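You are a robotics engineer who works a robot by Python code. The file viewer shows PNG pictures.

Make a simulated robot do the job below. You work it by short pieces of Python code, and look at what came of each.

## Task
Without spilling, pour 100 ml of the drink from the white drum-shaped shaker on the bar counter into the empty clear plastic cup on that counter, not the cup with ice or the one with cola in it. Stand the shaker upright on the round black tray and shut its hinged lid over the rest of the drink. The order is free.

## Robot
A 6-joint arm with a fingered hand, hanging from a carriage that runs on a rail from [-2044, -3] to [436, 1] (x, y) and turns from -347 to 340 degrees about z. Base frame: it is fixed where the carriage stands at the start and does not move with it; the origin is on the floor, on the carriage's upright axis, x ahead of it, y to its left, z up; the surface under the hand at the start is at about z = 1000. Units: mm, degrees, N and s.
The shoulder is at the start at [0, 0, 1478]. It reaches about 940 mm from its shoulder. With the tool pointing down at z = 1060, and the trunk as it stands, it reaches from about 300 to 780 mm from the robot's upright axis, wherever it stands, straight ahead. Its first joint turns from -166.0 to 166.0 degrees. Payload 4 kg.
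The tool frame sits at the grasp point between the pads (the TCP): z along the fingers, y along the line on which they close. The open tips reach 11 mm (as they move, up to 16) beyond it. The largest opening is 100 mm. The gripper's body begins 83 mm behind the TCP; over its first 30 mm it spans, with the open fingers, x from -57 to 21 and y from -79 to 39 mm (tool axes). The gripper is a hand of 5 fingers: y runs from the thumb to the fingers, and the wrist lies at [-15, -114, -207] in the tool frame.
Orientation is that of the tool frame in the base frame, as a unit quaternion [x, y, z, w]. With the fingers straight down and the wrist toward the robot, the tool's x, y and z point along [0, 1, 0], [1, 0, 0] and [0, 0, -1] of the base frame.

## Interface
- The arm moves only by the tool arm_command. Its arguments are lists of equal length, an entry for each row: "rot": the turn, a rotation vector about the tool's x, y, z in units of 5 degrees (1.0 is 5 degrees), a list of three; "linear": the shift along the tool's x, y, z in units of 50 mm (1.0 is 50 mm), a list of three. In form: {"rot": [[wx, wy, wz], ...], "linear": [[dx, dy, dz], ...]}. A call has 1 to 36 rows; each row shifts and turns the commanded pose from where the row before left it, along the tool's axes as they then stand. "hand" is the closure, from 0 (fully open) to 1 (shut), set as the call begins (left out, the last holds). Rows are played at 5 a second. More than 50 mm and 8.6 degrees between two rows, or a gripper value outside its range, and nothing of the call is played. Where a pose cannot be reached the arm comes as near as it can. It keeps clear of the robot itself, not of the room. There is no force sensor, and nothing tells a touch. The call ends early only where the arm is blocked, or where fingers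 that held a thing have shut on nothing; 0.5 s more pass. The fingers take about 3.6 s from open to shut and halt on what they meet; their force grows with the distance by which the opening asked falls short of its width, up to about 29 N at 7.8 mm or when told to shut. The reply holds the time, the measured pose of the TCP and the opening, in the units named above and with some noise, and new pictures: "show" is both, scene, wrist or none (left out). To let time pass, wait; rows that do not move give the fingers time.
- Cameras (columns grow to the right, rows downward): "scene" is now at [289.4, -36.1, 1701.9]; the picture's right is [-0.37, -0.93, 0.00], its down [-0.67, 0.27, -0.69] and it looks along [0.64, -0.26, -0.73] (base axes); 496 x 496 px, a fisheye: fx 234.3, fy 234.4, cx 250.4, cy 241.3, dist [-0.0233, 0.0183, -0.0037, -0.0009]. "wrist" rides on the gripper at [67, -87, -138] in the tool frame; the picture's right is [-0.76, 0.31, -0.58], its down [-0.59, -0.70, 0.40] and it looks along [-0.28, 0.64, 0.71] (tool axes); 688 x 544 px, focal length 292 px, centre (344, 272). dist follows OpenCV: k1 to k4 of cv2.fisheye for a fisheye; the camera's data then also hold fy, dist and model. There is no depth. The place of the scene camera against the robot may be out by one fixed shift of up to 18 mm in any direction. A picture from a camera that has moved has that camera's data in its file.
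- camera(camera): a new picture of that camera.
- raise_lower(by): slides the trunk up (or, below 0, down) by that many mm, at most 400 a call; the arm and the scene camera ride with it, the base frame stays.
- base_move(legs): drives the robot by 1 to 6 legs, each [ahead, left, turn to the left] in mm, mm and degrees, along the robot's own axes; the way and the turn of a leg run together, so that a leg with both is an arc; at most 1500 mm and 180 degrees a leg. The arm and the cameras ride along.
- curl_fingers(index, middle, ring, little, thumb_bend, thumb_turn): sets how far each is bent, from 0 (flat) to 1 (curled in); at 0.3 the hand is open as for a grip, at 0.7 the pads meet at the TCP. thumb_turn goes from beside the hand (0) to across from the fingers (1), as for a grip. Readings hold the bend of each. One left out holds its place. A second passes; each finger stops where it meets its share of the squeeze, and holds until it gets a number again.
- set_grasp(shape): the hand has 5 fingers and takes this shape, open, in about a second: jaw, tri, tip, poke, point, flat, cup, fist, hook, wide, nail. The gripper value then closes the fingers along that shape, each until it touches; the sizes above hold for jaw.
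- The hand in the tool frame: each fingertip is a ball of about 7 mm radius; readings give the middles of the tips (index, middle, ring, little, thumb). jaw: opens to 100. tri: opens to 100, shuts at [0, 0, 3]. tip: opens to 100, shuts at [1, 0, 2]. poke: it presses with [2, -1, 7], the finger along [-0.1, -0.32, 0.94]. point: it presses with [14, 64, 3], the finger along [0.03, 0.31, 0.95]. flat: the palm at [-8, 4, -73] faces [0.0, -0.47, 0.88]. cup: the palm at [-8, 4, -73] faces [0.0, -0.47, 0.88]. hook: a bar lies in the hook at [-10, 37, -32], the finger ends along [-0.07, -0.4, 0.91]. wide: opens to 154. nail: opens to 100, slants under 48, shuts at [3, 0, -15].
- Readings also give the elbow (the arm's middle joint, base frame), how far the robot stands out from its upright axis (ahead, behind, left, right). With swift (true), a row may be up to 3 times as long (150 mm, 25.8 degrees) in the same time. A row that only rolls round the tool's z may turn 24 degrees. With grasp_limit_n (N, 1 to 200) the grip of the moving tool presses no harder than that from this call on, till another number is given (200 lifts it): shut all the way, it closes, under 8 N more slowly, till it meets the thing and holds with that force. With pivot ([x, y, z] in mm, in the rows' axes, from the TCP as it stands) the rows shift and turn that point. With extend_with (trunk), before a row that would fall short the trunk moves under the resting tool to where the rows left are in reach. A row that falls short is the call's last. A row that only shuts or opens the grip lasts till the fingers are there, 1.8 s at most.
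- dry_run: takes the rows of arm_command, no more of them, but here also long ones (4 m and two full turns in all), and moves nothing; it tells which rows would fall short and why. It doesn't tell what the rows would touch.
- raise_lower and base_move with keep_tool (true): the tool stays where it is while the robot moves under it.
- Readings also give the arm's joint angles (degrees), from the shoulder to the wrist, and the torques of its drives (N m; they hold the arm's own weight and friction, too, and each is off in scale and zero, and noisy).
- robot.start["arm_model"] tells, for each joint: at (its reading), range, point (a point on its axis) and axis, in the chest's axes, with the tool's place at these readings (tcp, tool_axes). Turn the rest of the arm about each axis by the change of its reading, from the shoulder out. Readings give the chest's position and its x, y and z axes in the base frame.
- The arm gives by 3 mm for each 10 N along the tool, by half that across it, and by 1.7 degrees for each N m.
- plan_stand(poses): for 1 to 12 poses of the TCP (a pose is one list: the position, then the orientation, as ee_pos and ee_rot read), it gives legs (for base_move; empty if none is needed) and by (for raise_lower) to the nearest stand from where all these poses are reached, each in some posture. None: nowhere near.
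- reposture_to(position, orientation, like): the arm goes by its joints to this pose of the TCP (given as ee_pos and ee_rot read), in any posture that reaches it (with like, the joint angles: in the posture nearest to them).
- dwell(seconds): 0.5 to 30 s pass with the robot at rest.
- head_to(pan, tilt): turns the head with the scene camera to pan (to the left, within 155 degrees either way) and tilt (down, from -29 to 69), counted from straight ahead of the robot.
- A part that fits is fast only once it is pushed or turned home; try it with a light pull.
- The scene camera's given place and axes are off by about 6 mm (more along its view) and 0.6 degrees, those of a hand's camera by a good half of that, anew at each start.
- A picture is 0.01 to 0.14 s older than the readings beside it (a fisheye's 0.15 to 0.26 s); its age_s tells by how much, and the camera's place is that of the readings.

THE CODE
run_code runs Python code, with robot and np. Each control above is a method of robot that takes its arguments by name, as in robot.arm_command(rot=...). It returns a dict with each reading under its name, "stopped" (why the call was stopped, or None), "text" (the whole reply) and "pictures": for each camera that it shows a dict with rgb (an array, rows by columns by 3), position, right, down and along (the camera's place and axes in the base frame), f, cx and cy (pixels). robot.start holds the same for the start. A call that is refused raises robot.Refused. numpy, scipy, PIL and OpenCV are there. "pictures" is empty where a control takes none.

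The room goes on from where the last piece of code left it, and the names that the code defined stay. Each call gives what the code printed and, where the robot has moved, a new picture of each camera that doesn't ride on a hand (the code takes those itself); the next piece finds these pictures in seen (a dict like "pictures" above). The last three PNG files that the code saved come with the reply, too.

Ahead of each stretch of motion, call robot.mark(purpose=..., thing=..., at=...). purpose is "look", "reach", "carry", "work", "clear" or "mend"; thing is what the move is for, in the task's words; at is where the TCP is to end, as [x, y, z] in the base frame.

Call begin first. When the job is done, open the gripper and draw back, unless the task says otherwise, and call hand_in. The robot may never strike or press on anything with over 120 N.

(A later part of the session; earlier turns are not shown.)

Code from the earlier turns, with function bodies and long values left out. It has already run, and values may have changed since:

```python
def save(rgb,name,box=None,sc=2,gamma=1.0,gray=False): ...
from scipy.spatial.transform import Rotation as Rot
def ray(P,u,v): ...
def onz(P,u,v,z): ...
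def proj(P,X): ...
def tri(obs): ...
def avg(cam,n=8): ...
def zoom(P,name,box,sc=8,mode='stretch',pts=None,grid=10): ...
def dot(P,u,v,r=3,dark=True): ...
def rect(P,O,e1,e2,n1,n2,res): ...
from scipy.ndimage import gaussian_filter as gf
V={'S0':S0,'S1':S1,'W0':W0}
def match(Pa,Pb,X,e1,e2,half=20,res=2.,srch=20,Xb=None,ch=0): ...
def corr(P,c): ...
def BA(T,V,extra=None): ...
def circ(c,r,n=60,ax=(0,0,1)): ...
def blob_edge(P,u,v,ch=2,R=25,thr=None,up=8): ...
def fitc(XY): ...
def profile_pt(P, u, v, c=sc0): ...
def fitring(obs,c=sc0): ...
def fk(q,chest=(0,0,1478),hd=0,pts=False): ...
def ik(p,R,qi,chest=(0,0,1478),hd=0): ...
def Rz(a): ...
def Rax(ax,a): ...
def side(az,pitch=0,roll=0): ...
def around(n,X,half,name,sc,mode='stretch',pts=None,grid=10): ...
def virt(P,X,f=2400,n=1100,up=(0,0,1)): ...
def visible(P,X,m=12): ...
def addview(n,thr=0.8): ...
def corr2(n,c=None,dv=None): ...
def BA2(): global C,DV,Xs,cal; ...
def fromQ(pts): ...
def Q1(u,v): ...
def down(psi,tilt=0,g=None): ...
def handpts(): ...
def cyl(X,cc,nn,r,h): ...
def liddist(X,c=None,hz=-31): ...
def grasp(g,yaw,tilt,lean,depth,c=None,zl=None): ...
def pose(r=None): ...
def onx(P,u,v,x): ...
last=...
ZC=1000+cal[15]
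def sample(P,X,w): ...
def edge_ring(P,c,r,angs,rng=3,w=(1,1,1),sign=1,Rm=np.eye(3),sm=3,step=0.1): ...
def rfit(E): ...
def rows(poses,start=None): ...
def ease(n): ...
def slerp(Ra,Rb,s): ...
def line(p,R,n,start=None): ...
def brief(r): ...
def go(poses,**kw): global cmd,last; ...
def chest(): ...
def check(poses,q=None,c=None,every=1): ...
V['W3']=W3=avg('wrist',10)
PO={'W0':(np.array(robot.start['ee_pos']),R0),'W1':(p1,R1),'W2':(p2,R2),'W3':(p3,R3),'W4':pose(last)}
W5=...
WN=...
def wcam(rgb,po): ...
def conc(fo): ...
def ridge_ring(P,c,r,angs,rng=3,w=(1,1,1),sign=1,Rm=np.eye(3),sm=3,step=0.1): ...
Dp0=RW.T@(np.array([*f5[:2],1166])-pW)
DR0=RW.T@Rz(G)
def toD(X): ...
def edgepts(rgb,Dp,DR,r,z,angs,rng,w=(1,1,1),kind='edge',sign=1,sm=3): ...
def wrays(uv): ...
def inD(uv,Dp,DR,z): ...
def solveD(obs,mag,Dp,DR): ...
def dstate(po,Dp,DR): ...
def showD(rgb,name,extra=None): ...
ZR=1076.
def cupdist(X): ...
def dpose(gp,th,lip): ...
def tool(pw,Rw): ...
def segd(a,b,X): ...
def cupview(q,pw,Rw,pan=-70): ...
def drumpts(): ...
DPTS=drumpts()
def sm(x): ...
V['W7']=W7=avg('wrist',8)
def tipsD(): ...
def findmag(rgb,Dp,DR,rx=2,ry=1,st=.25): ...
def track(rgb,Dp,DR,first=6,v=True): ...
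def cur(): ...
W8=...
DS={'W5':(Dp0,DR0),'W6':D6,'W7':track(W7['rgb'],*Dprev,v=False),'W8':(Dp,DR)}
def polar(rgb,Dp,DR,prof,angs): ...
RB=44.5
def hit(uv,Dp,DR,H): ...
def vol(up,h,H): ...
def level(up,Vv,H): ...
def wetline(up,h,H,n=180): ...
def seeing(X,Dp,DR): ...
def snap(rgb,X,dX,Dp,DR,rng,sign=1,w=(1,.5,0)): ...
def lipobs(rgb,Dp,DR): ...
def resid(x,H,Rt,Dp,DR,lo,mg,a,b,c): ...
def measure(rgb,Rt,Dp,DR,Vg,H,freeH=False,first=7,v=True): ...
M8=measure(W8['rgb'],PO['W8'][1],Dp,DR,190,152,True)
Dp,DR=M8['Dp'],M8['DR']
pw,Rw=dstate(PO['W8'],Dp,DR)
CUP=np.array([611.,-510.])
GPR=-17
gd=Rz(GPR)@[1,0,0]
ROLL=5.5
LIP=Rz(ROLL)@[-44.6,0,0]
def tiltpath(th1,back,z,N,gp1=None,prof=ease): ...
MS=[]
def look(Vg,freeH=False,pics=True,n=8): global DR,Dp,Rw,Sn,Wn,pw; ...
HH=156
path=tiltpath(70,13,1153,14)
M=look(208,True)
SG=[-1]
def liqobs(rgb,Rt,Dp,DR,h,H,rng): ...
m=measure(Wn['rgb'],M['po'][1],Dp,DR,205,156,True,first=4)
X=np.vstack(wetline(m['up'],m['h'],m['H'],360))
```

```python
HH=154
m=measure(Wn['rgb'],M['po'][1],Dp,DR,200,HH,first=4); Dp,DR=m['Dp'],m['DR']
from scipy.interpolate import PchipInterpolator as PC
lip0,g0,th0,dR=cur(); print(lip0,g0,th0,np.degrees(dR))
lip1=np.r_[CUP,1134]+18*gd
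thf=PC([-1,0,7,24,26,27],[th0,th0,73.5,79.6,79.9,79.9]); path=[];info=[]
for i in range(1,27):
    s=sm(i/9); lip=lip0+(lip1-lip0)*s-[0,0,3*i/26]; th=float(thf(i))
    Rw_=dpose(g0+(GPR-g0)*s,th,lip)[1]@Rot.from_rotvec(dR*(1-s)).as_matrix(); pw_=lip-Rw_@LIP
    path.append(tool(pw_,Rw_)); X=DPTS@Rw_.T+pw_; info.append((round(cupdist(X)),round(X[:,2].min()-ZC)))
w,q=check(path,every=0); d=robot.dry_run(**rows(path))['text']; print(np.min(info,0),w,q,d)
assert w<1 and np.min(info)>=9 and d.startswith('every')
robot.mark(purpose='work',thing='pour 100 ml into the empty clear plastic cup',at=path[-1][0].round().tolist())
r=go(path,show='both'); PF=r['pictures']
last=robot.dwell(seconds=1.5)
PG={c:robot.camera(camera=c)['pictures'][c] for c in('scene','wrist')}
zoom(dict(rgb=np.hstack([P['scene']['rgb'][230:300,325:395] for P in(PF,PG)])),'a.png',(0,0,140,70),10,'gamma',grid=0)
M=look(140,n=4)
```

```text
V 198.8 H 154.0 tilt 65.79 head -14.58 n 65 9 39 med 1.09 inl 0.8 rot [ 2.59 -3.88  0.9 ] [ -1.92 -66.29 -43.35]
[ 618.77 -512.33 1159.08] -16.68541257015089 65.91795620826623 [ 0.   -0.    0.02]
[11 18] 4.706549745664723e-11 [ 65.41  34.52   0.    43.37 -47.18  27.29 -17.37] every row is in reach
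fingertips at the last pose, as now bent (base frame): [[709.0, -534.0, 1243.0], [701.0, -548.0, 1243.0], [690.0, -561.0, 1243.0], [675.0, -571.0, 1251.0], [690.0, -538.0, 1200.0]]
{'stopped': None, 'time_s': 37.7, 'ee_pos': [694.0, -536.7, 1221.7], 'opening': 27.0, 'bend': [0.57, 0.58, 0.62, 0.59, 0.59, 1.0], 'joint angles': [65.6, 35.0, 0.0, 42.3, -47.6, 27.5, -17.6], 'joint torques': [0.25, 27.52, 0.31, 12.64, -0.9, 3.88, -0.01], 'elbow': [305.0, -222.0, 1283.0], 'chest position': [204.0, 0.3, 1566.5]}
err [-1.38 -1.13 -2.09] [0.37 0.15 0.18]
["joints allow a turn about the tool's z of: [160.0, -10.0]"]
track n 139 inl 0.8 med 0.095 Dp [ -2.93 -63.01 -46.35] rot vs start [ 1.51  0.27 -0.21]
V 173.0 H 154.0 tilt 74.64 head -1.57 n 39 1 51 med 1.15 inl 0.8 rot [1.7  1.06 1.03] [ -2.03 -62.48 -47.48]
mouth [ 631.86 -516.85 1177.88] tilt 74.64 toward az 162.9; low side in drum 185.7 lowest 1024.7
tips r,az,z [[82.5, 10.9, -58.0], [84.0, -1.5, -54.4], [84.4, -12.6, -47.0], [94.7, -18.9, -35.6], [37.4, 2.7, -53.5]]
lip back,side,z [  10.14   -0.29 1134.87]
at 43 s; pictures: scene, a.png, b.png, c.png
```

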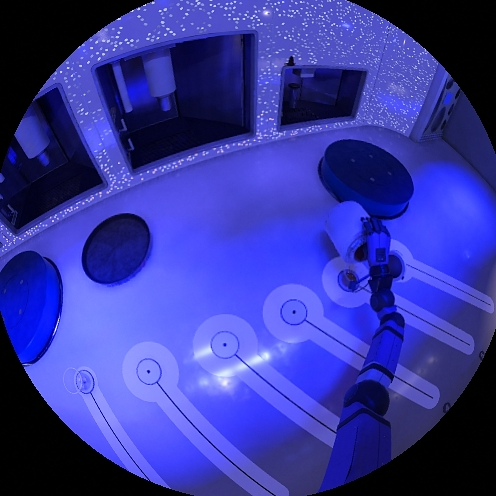

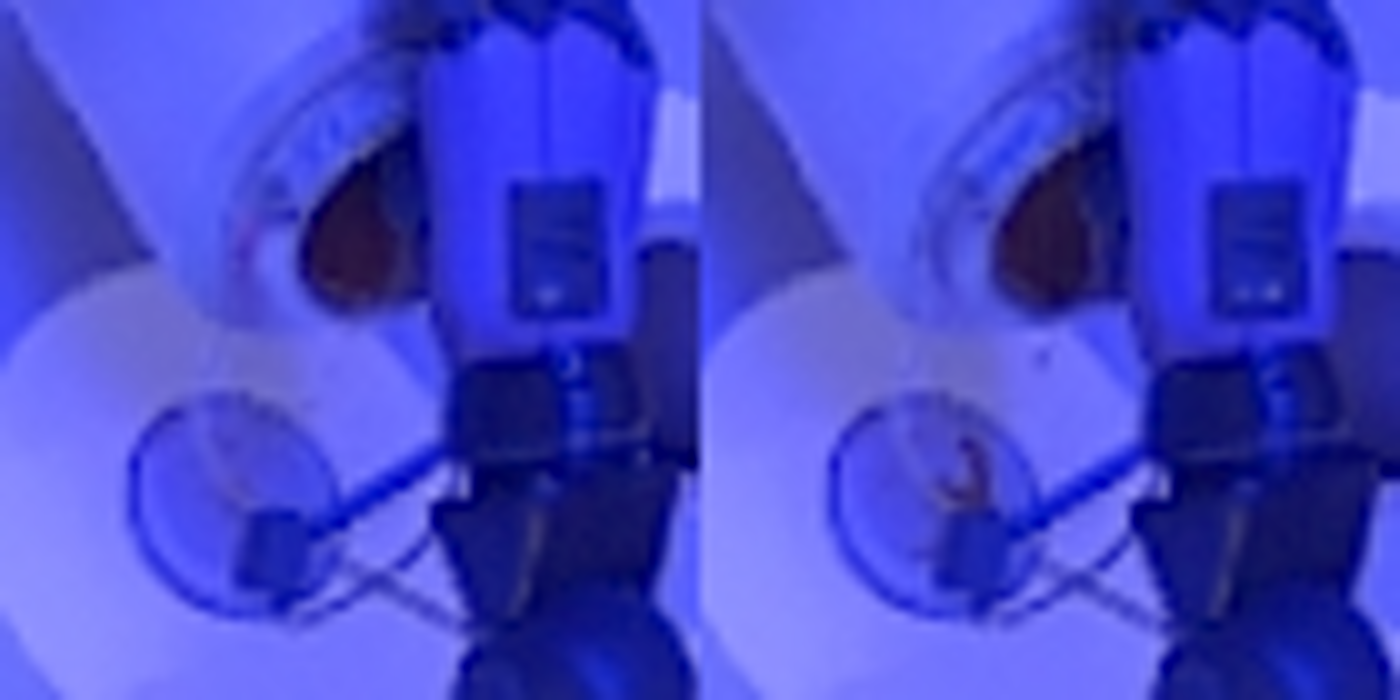

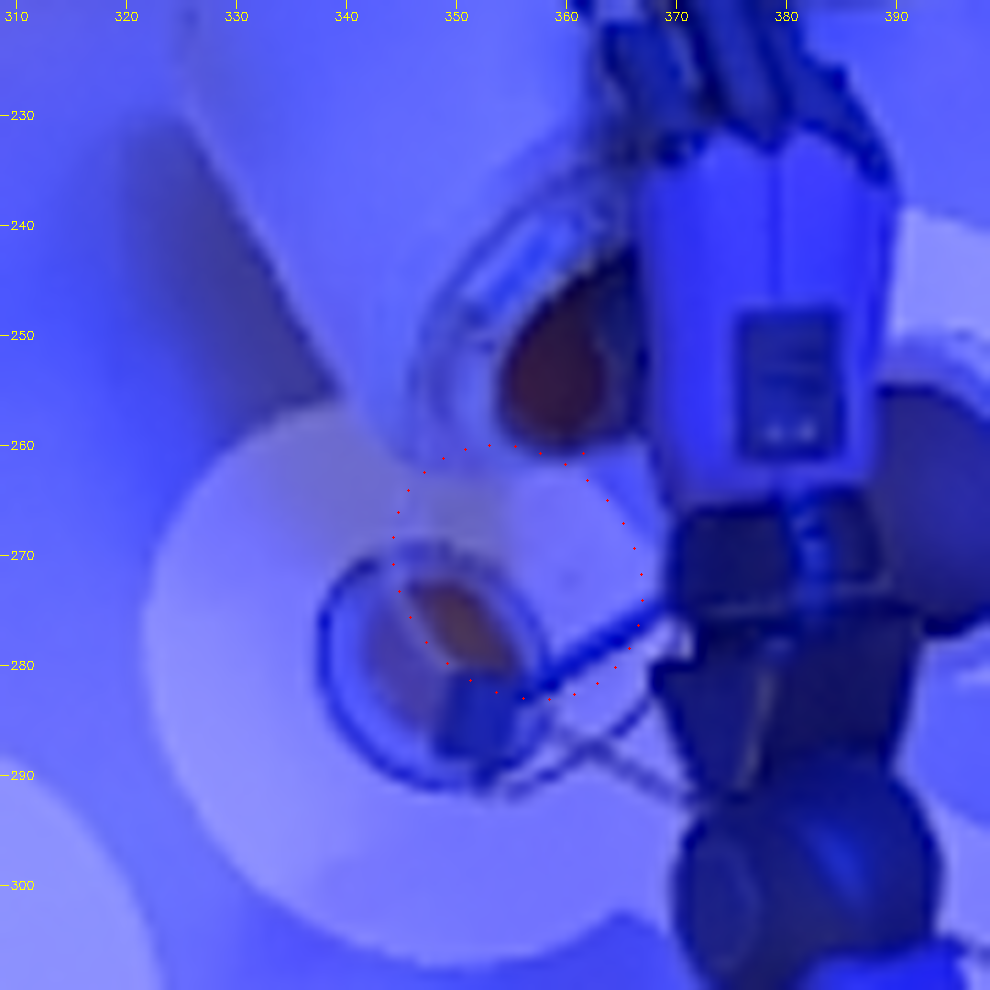

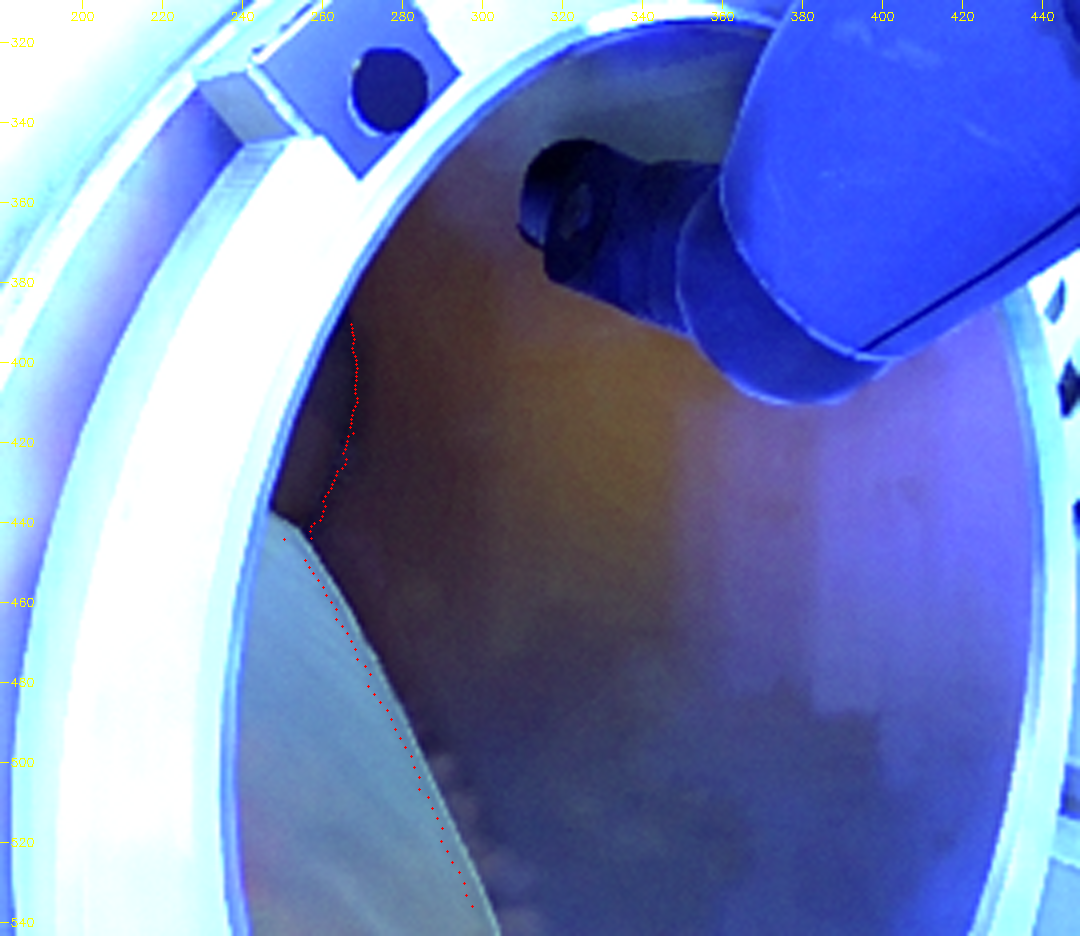

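```python
a,b=track(Wn['rgb'],Dp,DR)
for H in(152,154,156,158): m=measure(Wn['rgb'],M['po'][1],a,b,192,H,first=5)
m=measure(Wn['rgb'],M['po'][1],a,b,192,HH,first=5)
for P in(PF,PG): measure(P['wrist']['rgb'],M['po'][1],a,b,195,HH,first=5)
Dp,DR=m['Dp'],m['DR']; MS[-1].update(m)
X=np.vstack(wetline(m['up'],m['h'],m['H'],360)); 
up=np.array([np.sin(np.radians(81)),0,np.cos(np.radians(81))]); up=Rz(ROLL)@up
X2=np.vstack(wetline(up,level(up,100,HH),HH,360)[:2])
zoom(dict(rgb=Wn['rgb']*[5,7,3]),'b.png',(200,355,330,544),7,None,grid=20,pts=proj(WN,m['Dp']+np.vstack([X,X2])@m['DR'].T))
showD(Wn['rgb'],'a.png')
```

```text
track n 139 inl 0.81 med 0.097 Dp [ -2.93 -63.02 -46.37] rot vs start [ 1.51  0.31 -0.21]
V 179.5 H 152.0 tilt 74.90 head 0.00 n 38 2 53 med 1.65 inl 0.7 rot [1.5  0.78 0.77] [ -2.39 -62.45 -46.94]
V 190.1 H 154.0 tilt 74.63 head 0.01 n 39 1 48 med 1.55 inl 0.78 rot [1.69 1.07 1.04] [ -2.04 -62.46 -47.47]
V 191.2 H 156.0 tilt 74.77 head -0.18 n 39 1 47 med 1.26 inl 0.77 rot [1.49 0.9  0.9 ] [ -2.49 -62.33 -46.89]
V 194.8 H 158.0 tilt 75.20 head 0.32 n 40 1 48 med 1.33 inl 0.8 rot [ 1.35  0.47 -0.28] [ -2.99 -62.93 -46.23]
V 190.1 H 154.0 tilt 74.63 head 0.01 n 39 1 48 med 1.55 inl 0.78 rot [1.69 1.07 1.04] [ -2.04 -62.46 -47.47]
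V 200.8 H 154.0 tilt 75.18 head 1.83 n 39 2 46 med 1.58 inl 0.63 rot [ 2.17  0.65 -3.11] [ -2.47 -63.23 -46.72]
V 193.1 H 154.0 tilt 74.89 head 0.70 n 39 1 48 med 1.19 inl 0.72 rot [1.74 0.81 0.89] [ -2.27 -62.57 -47.25]
at 43 s; pictures: b.png, a.png
```

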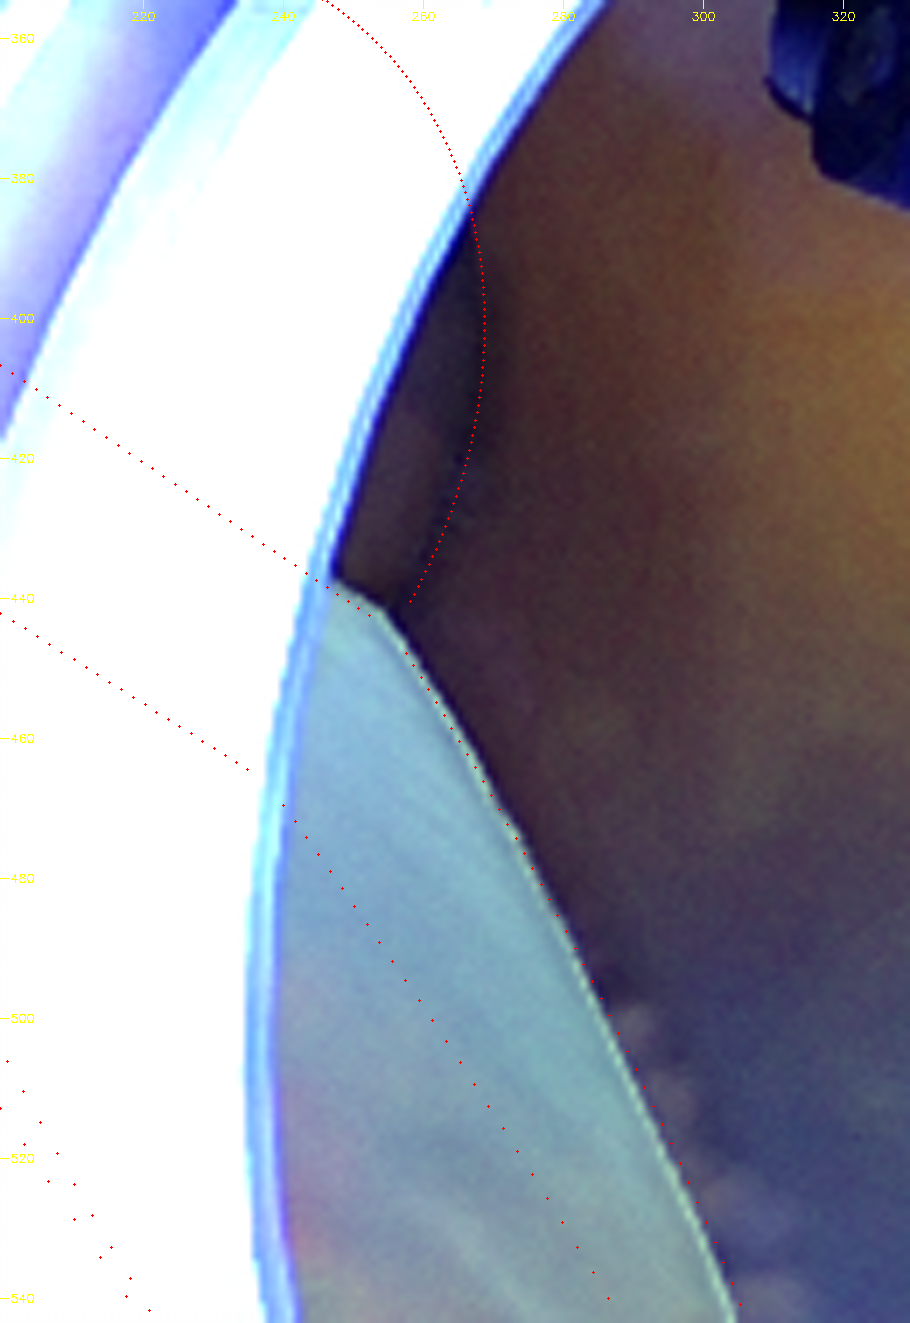

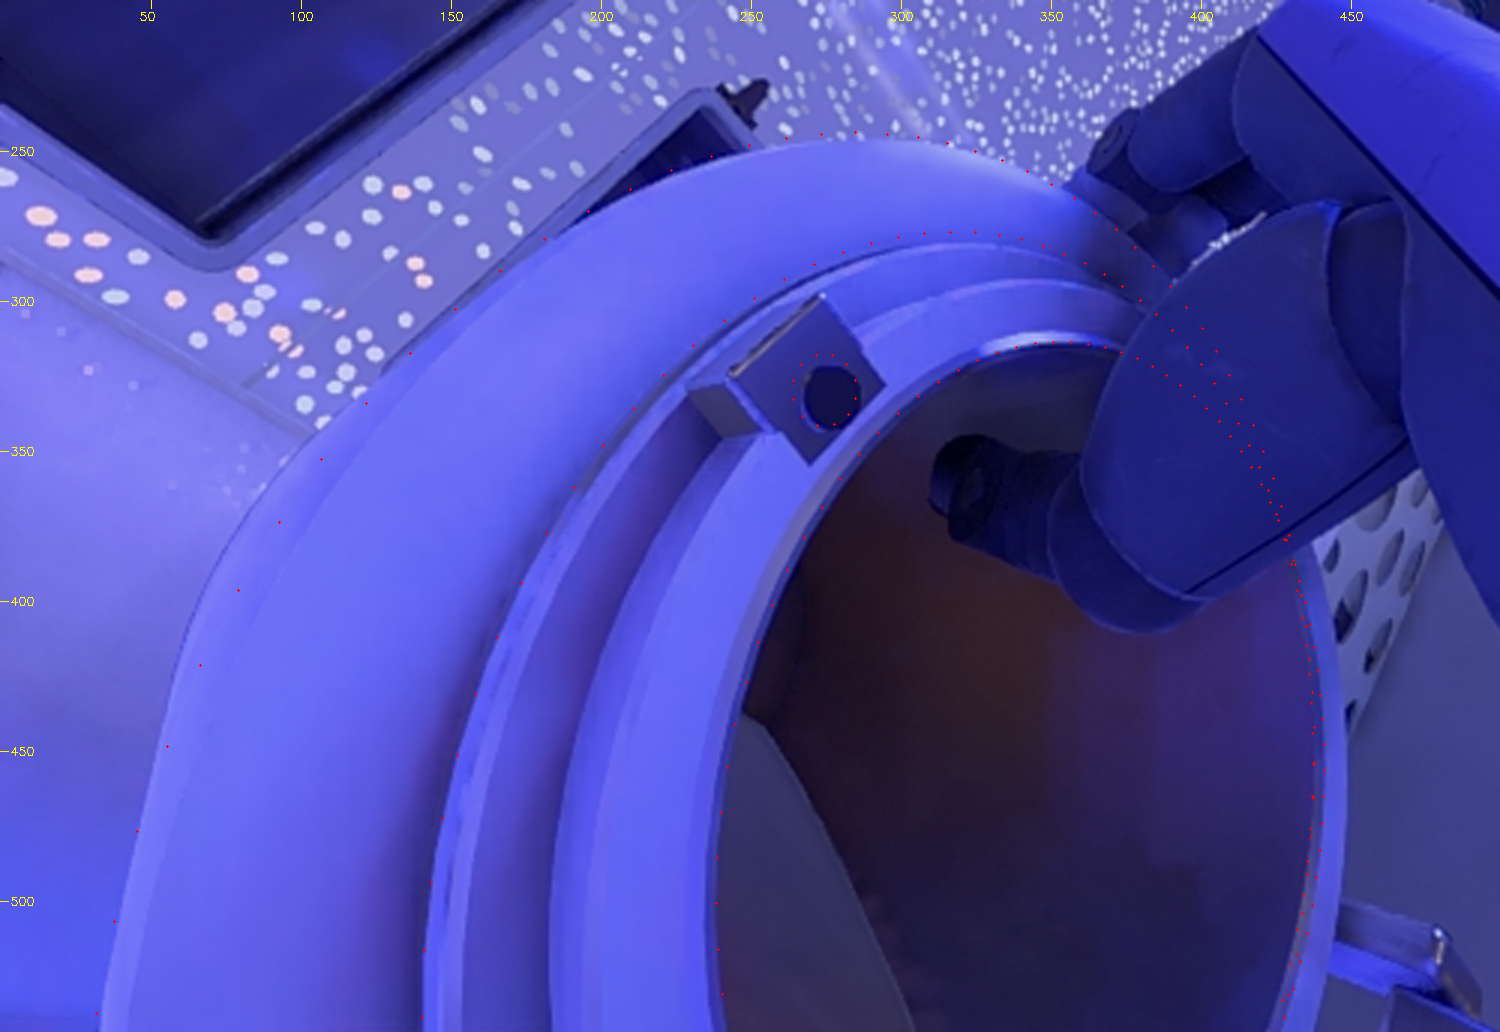

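```python
def measure2(rgb,Rt,Dp,DR,Vg,H=155,sg=-1,first=14,vmax=535):
    Dp,DR=track(rgb,Dp,DR,v=False); Dp,DR=track(rgb,Dp,DR,first=2,v=False)
    up=(Rt@DR).T@[0,0,1]; h=level(up,Vg,H)
    for rng in(first,3):
        wall=wetline(up,h,H,720)[0]; tw=np.cross(np.c_[wall[:,:2]/RB,0*wall[:,0]],up)
        a=snap(rgb,wall,np.stack([tw,np.tile([0,0,1.],(len(wall),1))],1),Dp,DR,rng,sg,(0,1,0) if sg<0 else (1,.5,0)); a=a[a[:,1]<vmax]
        X=hit(a,Dp,DR,400); hs=X@up; h=np.median(hs)
    ok=np.abs(hs-h)<1.2; sl=np.polyfit(X[ok,2],hs[ok],1)[0]
    Vv=vol(up,h,H); head=h+RB*np.hypot(up[0],up[1]); tl=np.degrees(np.arccos(up[2]))
    print('V %.1f tilt %.2f head %.2f Vlip %.1f sd %.2f slope %.2f deg zmid %.0f'%(Vv,tl,head,vol(up,h-head,H),np.std(hs[ok]),np.degrees(sl),np.median(X[:,2])),'rot',np.degrees(Rot.from_matrix(DR0.T@DR).as_rotvec()),Dp)
    return dict(Dp=Dp,DR=DR,h=h,V=Vv,up=up,pts=a,head=head,tilt=tl)
measure2(W5['rgb'],PO['W5'][1],Dp0,DR0,210,sg=1,first=4)
measure2(W7['rgb'],PO['W7'][1],*DS['W7'],210,sg=1,first=4)
measure2(W8['rgb'],PO['W8'][1],*DS['W8'],205,sg=1,first=5)
measure2(MS[0]['rgb'],MS[0]['po'][1],MS[0]['Dp'],MS[0]['DR'],200,first=5,vmax=500)
for rgb in(PF['wrist']['rgb'],PG['wrist']['rgb'],MS[1]['rgb']): m=measure2(rgb,MS[1]['po'][1],Dp,DR,190)
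Wn=avg('wrist',4); m=measure2(Wn['rgb'],MS[1]['po'][1],Dp,DR,190); Dp,DR=m['Dp'],m['DR']
V['S7']=avg('scene',4); around('S7',[*CUP,1040],30,'a.png',16,'gamma',grid=5)
```

```text
V 212.5 tilt 0.30 head -120.61 Vlip 963.0 sd 0.58 slope 48.72 deg zmid -121 rot [ 0.22 -0.2   0.08] [ -1.57 -61.23 -50.35]
V 207.2 tilt 18.99 head -100.59 Vlip 869.1 sd 0.52 slope 0.51 deg zmid -120 rot [  2.45 -10.35   1.03] [ -0.83 -69.92 -33.99]
V 187.5 tilt 49.31 head -48.70 Vlip 642.4 sd 0.65 slope 2.40 deg zmid -102 rot [ 2.02 -8.51  0.35] [ -1.58 -69.24 -37.97]
V 184.3 tilt 66.43 head -15.34 Vlip 352.7 sd 0.28 slope -0.44 deg zmid -113 rot [ 1.9  -4.58 -0.1 ] [ -2.72 -66.55 -41.85]
V 165.4 tilt 77.03 head 1.34 Vlip 151.2 sd 0.28 slope -0.39 deg zmid -92 rot [ 3.27 -1.2   2.11] [ -4.94 -62.04 -45.86]
V 190.0 tilt 75.40 head 0.98 Vlip 179.2 sd 0.38 slope -0.64 deg zmid -98 rot [ 1.5   0.29 -0.01] [ -2.93 -63.02 -46.36]
V 185.7 tilt 75.40 head 0.60 Vlip 179.1 sd 0.32 slope -0.59 deg zmid -99 rot [ 1.54  0.29 -0.  ] [ -2.91 -63.04 -46.39]
V 177.6 tilt 75.36 head -0.21 Vlip 179.9 sd 0.13 slope -0.16 deg zmid -99 rot [1.28 0.3  0.22] [ -2.94 -62.98 -46.37]
at 50 s; pictures: a.png
```

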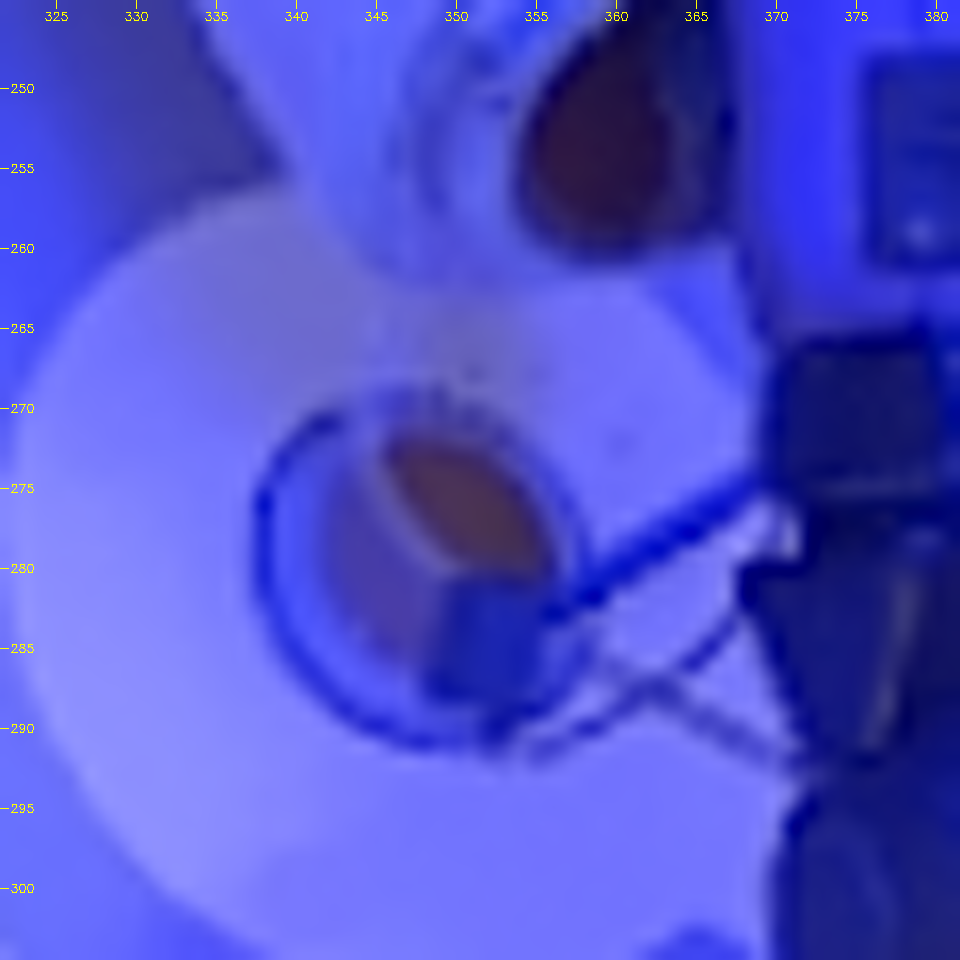

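```python
def trap(n):
    v=np.minimum(np.minimum(np.arange(1,n+1),np.arange(n,0,-1)),3.); return np.cumsum(v)/v.sum()
lip0,g0,th0,dR=cur()
path=tiltpath(th0+5.8,17,1131,14,prof=trap)
r=go(path,show='both'); PF=r['pictures']
last=robot.dwell(seconds=1.0)
PG={c:robot.camera(camera=c)['pictures'][c] for c in('scene','wrist')}
last=robot.dwell(seconds=1.0); print(last['time_s'])
Wn=avg('wrist',3); V['S8']=avg('scene',3)
zoom(dict(rgb=np.hstack([P['rgb'][230:300,325:385] for P in(PF['scene'],PG['scene'],V['S8'])])),'a.png',(0,0,180,70),9,'gamma',grid=0)
po=pose(last)
m=measure2(Wn['rgb'],po[1],Dp,DR,135,first=18); Dp,DR=m['Dp'],m['DR']; pw,Rw=dstate(po,Dp,DR); tipsD(); print('lip',Rz(GPR).T@(pw+Rw@LIP-[*CUP,0]))
MS.append(dict(m,rgb=Wn['rgb'],po=po,S='S8',t=last['time_s']))
for P in(PF,PG): measure2(P['wrist']['rgb'],po[1],Dp,DR,150,first=18)
zoom(dict(rgb=Wn['rgb']*[4,6,3]),'c.png',(180,290,460,544),4,None,grid=20,pts=m['pts']); showD(Wn['rgb'],'b.png')
```

```text
from [ 623.41 -513.4  1135.88] 75.62 min clear cup,counter [14 24] ik 2.73 [ 66.  43.   0.  22. -58.  40. -31.]
Traceback (most recent call last):
  File "code44", line 5, in <module>
    path=tiltpath(th0+5.8,17,1131,14,prof=trap)
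  File "code39", line 10, in tiltpath
    assert w<1 and np.min(info)>=7
           ^^^^^^^^^^^^^^^^^^^^^^^
AssertionError
at 50 s; pictures: none, as the robot has not moved
```

```python
GPR=-22; gd=Rz(GPR)@[1,0,0]
tiltpath(th0+8,17,1131,14,prof=trap)
path=tiltpath(th0+5.8,17,1131,15,prof=trap)
r=go(path,show='both'); PF=r['pictures']
last=robot.dwell(seconds=1.0)
PG={c:robot.camera(camera=c)['pictures'][c] for c in('scene','wrist')}
last=robot.dwell(seconds=1.0); print(last['time_s'])
Wn=avg('wrist',3); V['S8']=avg('scene',3)
zoom(dict(rgb=np.hstack([P['rgb'][230:300,325:385] for P in(PF['scene'],PG['scene'],V['S8'])])),'a.png',(0,0,180,70),9,'gamma',grid=0)
po=pose(last)
m=measure2(Wn['rgb'],po[1],Dp,DR,135,first=18); Dp,DR=m['Dp'],m['DR']; pw,Rw=dstate(po,Dp,DR); tipsD(); print('lip',Rz(GPR).T@(pw+Rw@LIP-[*CUP,0]))
MS.append(dict(m,rgb=Wn['rgb'],po=po,S='S8',t=last['time_s']))
for P in(PF,PG): measure2(P['wrist']['rgb'],po[1],Dp,DR,150,first=18)
zoom(dict(rgb=Wn['rgb']*[4,6,3]),'c.png',(180,290,460,544),4,None,grid=20,pts=m['pts']); showD(Wn['rgb'],'b.png')
```

```text
from [ 623.41 -513.4  1135.88] 75.62 min clear cup,counter [14 24] ik 0.0 [ 65.  36.   0.  34. -48.  41. -24.]
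from [ 623.41 -513.4  1135.88] 75.62 min clear cup,counter [14 24] ik 0.0 [ 64.  35.   0.  39. -45.  37. -21.]
{'stopped': None, 'time_s': 56.6, 'ee_pos': [688.0, -541.0, 1223.2], 'opening': 27.2, 'bend': [0.57, 0.58, 0.61, 0.59, 0.59, 1.0], 'joint angles': [64.7, 35.7, 0.0, 36.8, -46.0, 37.1, -21.5], 'joint torques': [-0.01, 26.55, 0.06, 12.72, -1.11, 3.64, -0.06], 'elbow': [309.1, -225.7, 1287.9], 'chest position': [204.0, 0.3, 1566.5]}
err [-0.73 -1.75 -2.85] [0.53 0.18 0.23]
["joints allow a turn about the tool's z of: [160.0, 0.0]"]
59.3
V 112.5 tilt 79.87 head 0.71 Vlip 105.7 sd 0.30 slope -0.33 deg zmid -81 rot [1.85 1.51 1.86] [ -5.4  -59.15 -46.95]
mouth [ 631.23 -522.12 1176.76] tilt 79.87 toward az 159.0; low side in drum 184.4 lowest 1035.8
tips r,az,z [[78.2, 12.0, -56.8], [80.5, -0.6, -53.5], [81.0, -11.7, -47.5], [90.5, -18.8, -34.6], [34.2, 4.7, -51.6]]
lip [  15.47   -4.64 1132.86]
V 125.1 tilt 80.00 head 2.19 Vlip 103.8 sd 0.37 slope 0.14 deg zmid -92 rot [ 1.6   1.4  -0.79] [ -3.53 -61.64 -48.29]
V 136.0 tilt 79.45 head 2.38 Vlip 112.2 sd 0.46 slope -1.36 deg zmid -87 rot [2.25 2.01 0.54] [ -4.73 -61.35 -48.62]
at 60 s; pictures: scene, a.png, c.png, b.png
```

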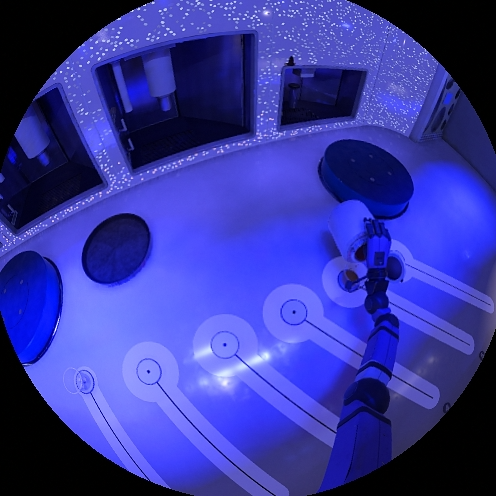

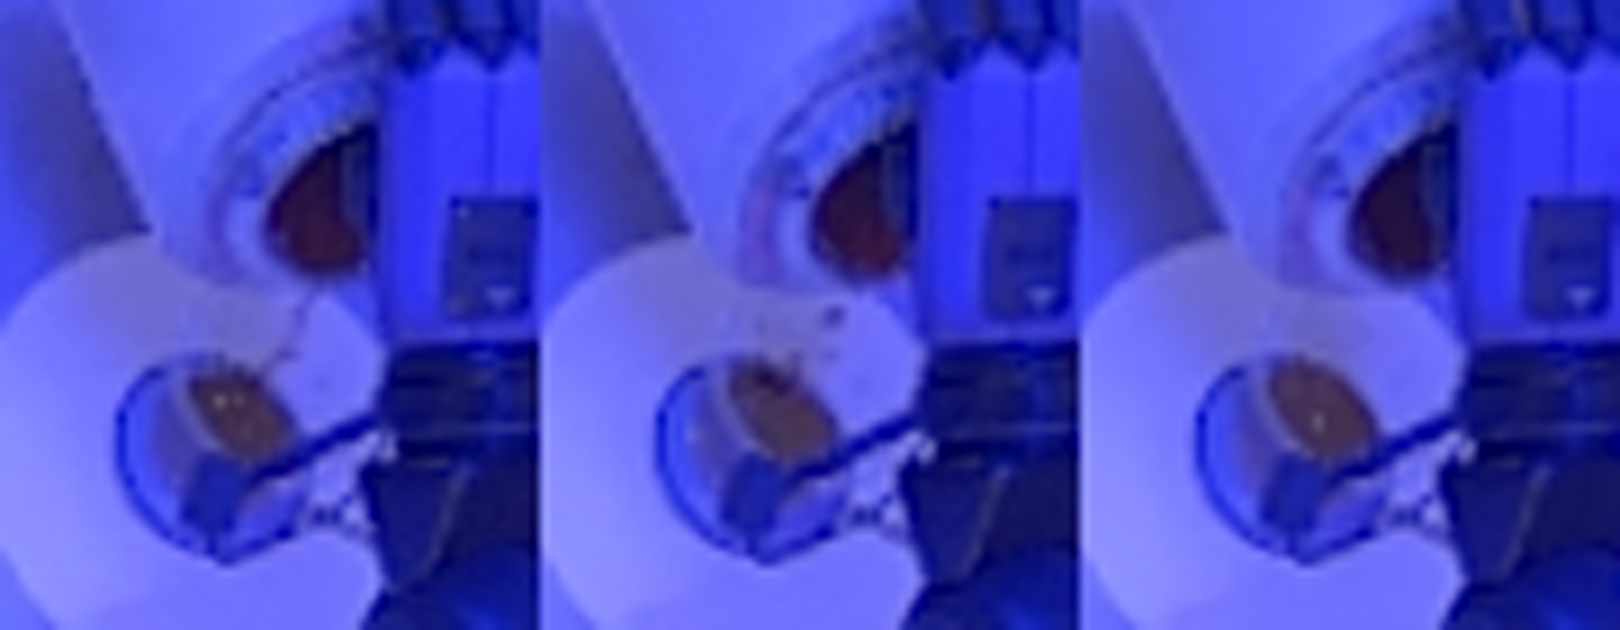

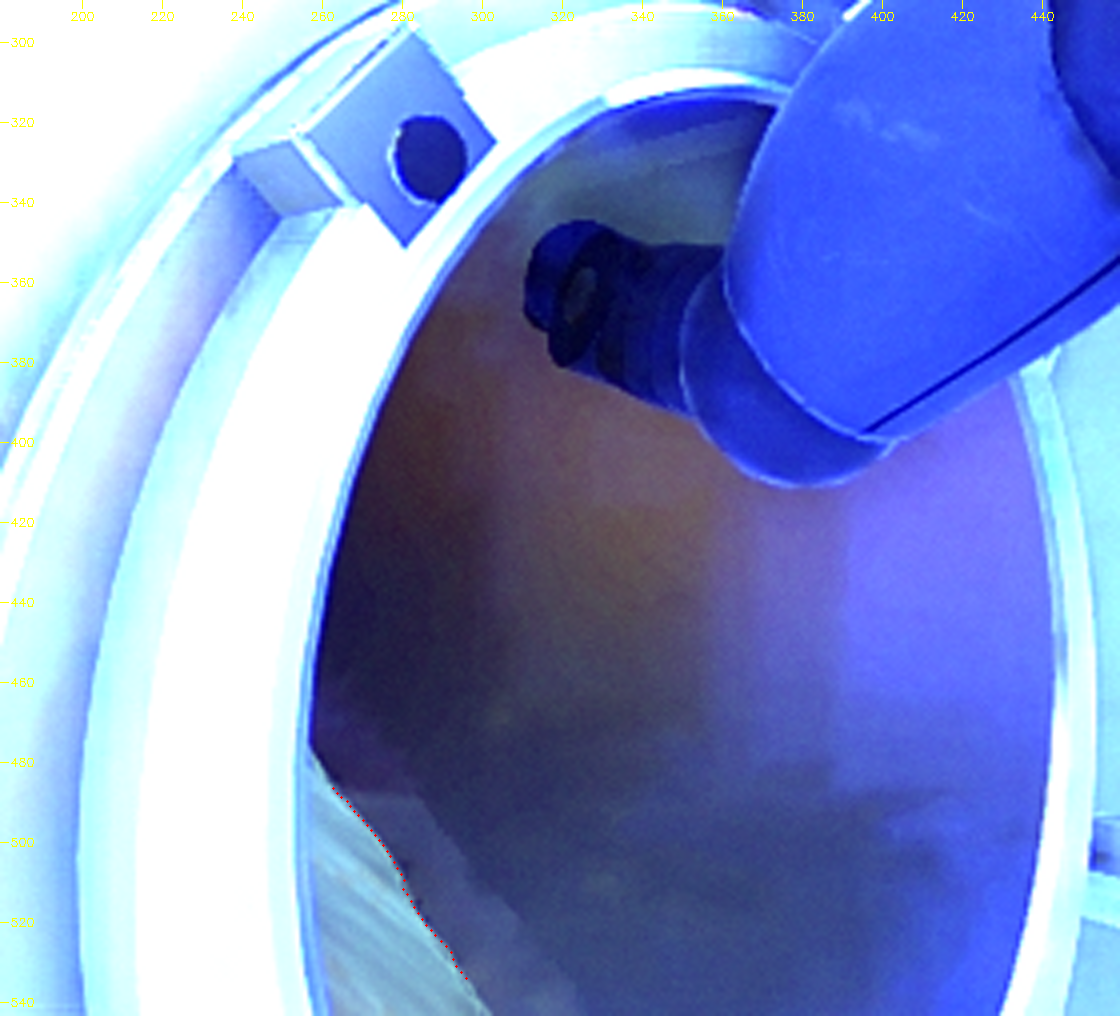

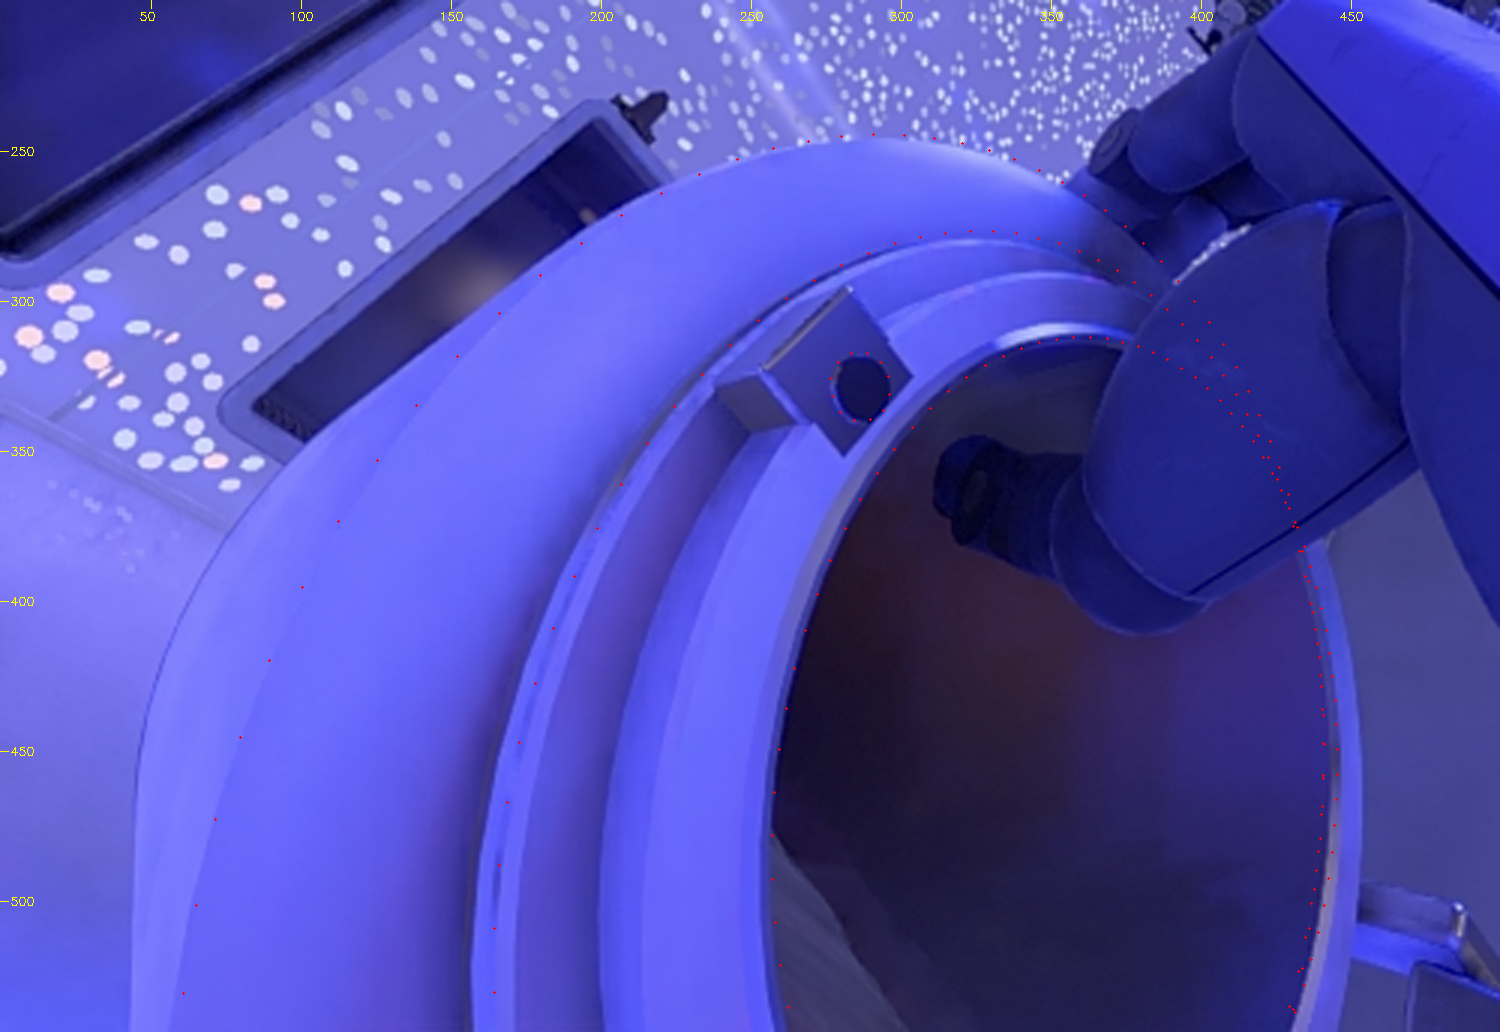

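```python
IM={'W3':W3['rgb'],'W5':W5['rgb'],'W7':W7['rgb'],'W8':W8['rgb'],'M0':MS[0]['rgb'],'M1':MS[1]['rgb'],'M2':MS[2]['rgb']}
for i in range(3): PO['M%d'%i]=MS[i]['po']
DS['M0']=track(IM['M0'],MS[0]['Dp'],MS[0]['DR'],v=False);DS['M1']=track(IM['M1'],MS[1]['Dp'],MS[1]['DR'],v=False);DS['M2']=(Dp,DR)
def gradimg(rgb):
    g=np.log(np.array(rgb,float)+25); gx=gf(g,(.8,.8,0),order=(0,1,0));gy=gf(g,(.8,.8,0),order=(1,0,0)); return np.sqrt((gx**2+gy**2).sum(2))
for n,fn in(('M2','a.png'),('M1','b.png'),('W5','c.png')):
    e=gradimg(IM[n]); zoom(dict(rgb=np.repeat((255*np.clip(e/.12,0,1)**.6)[...,None],3,2)),fn,(20,230,520,544),3,None,grid=20)
```

```text
at 60 s; pictures: a.png, b.png, c.png
```

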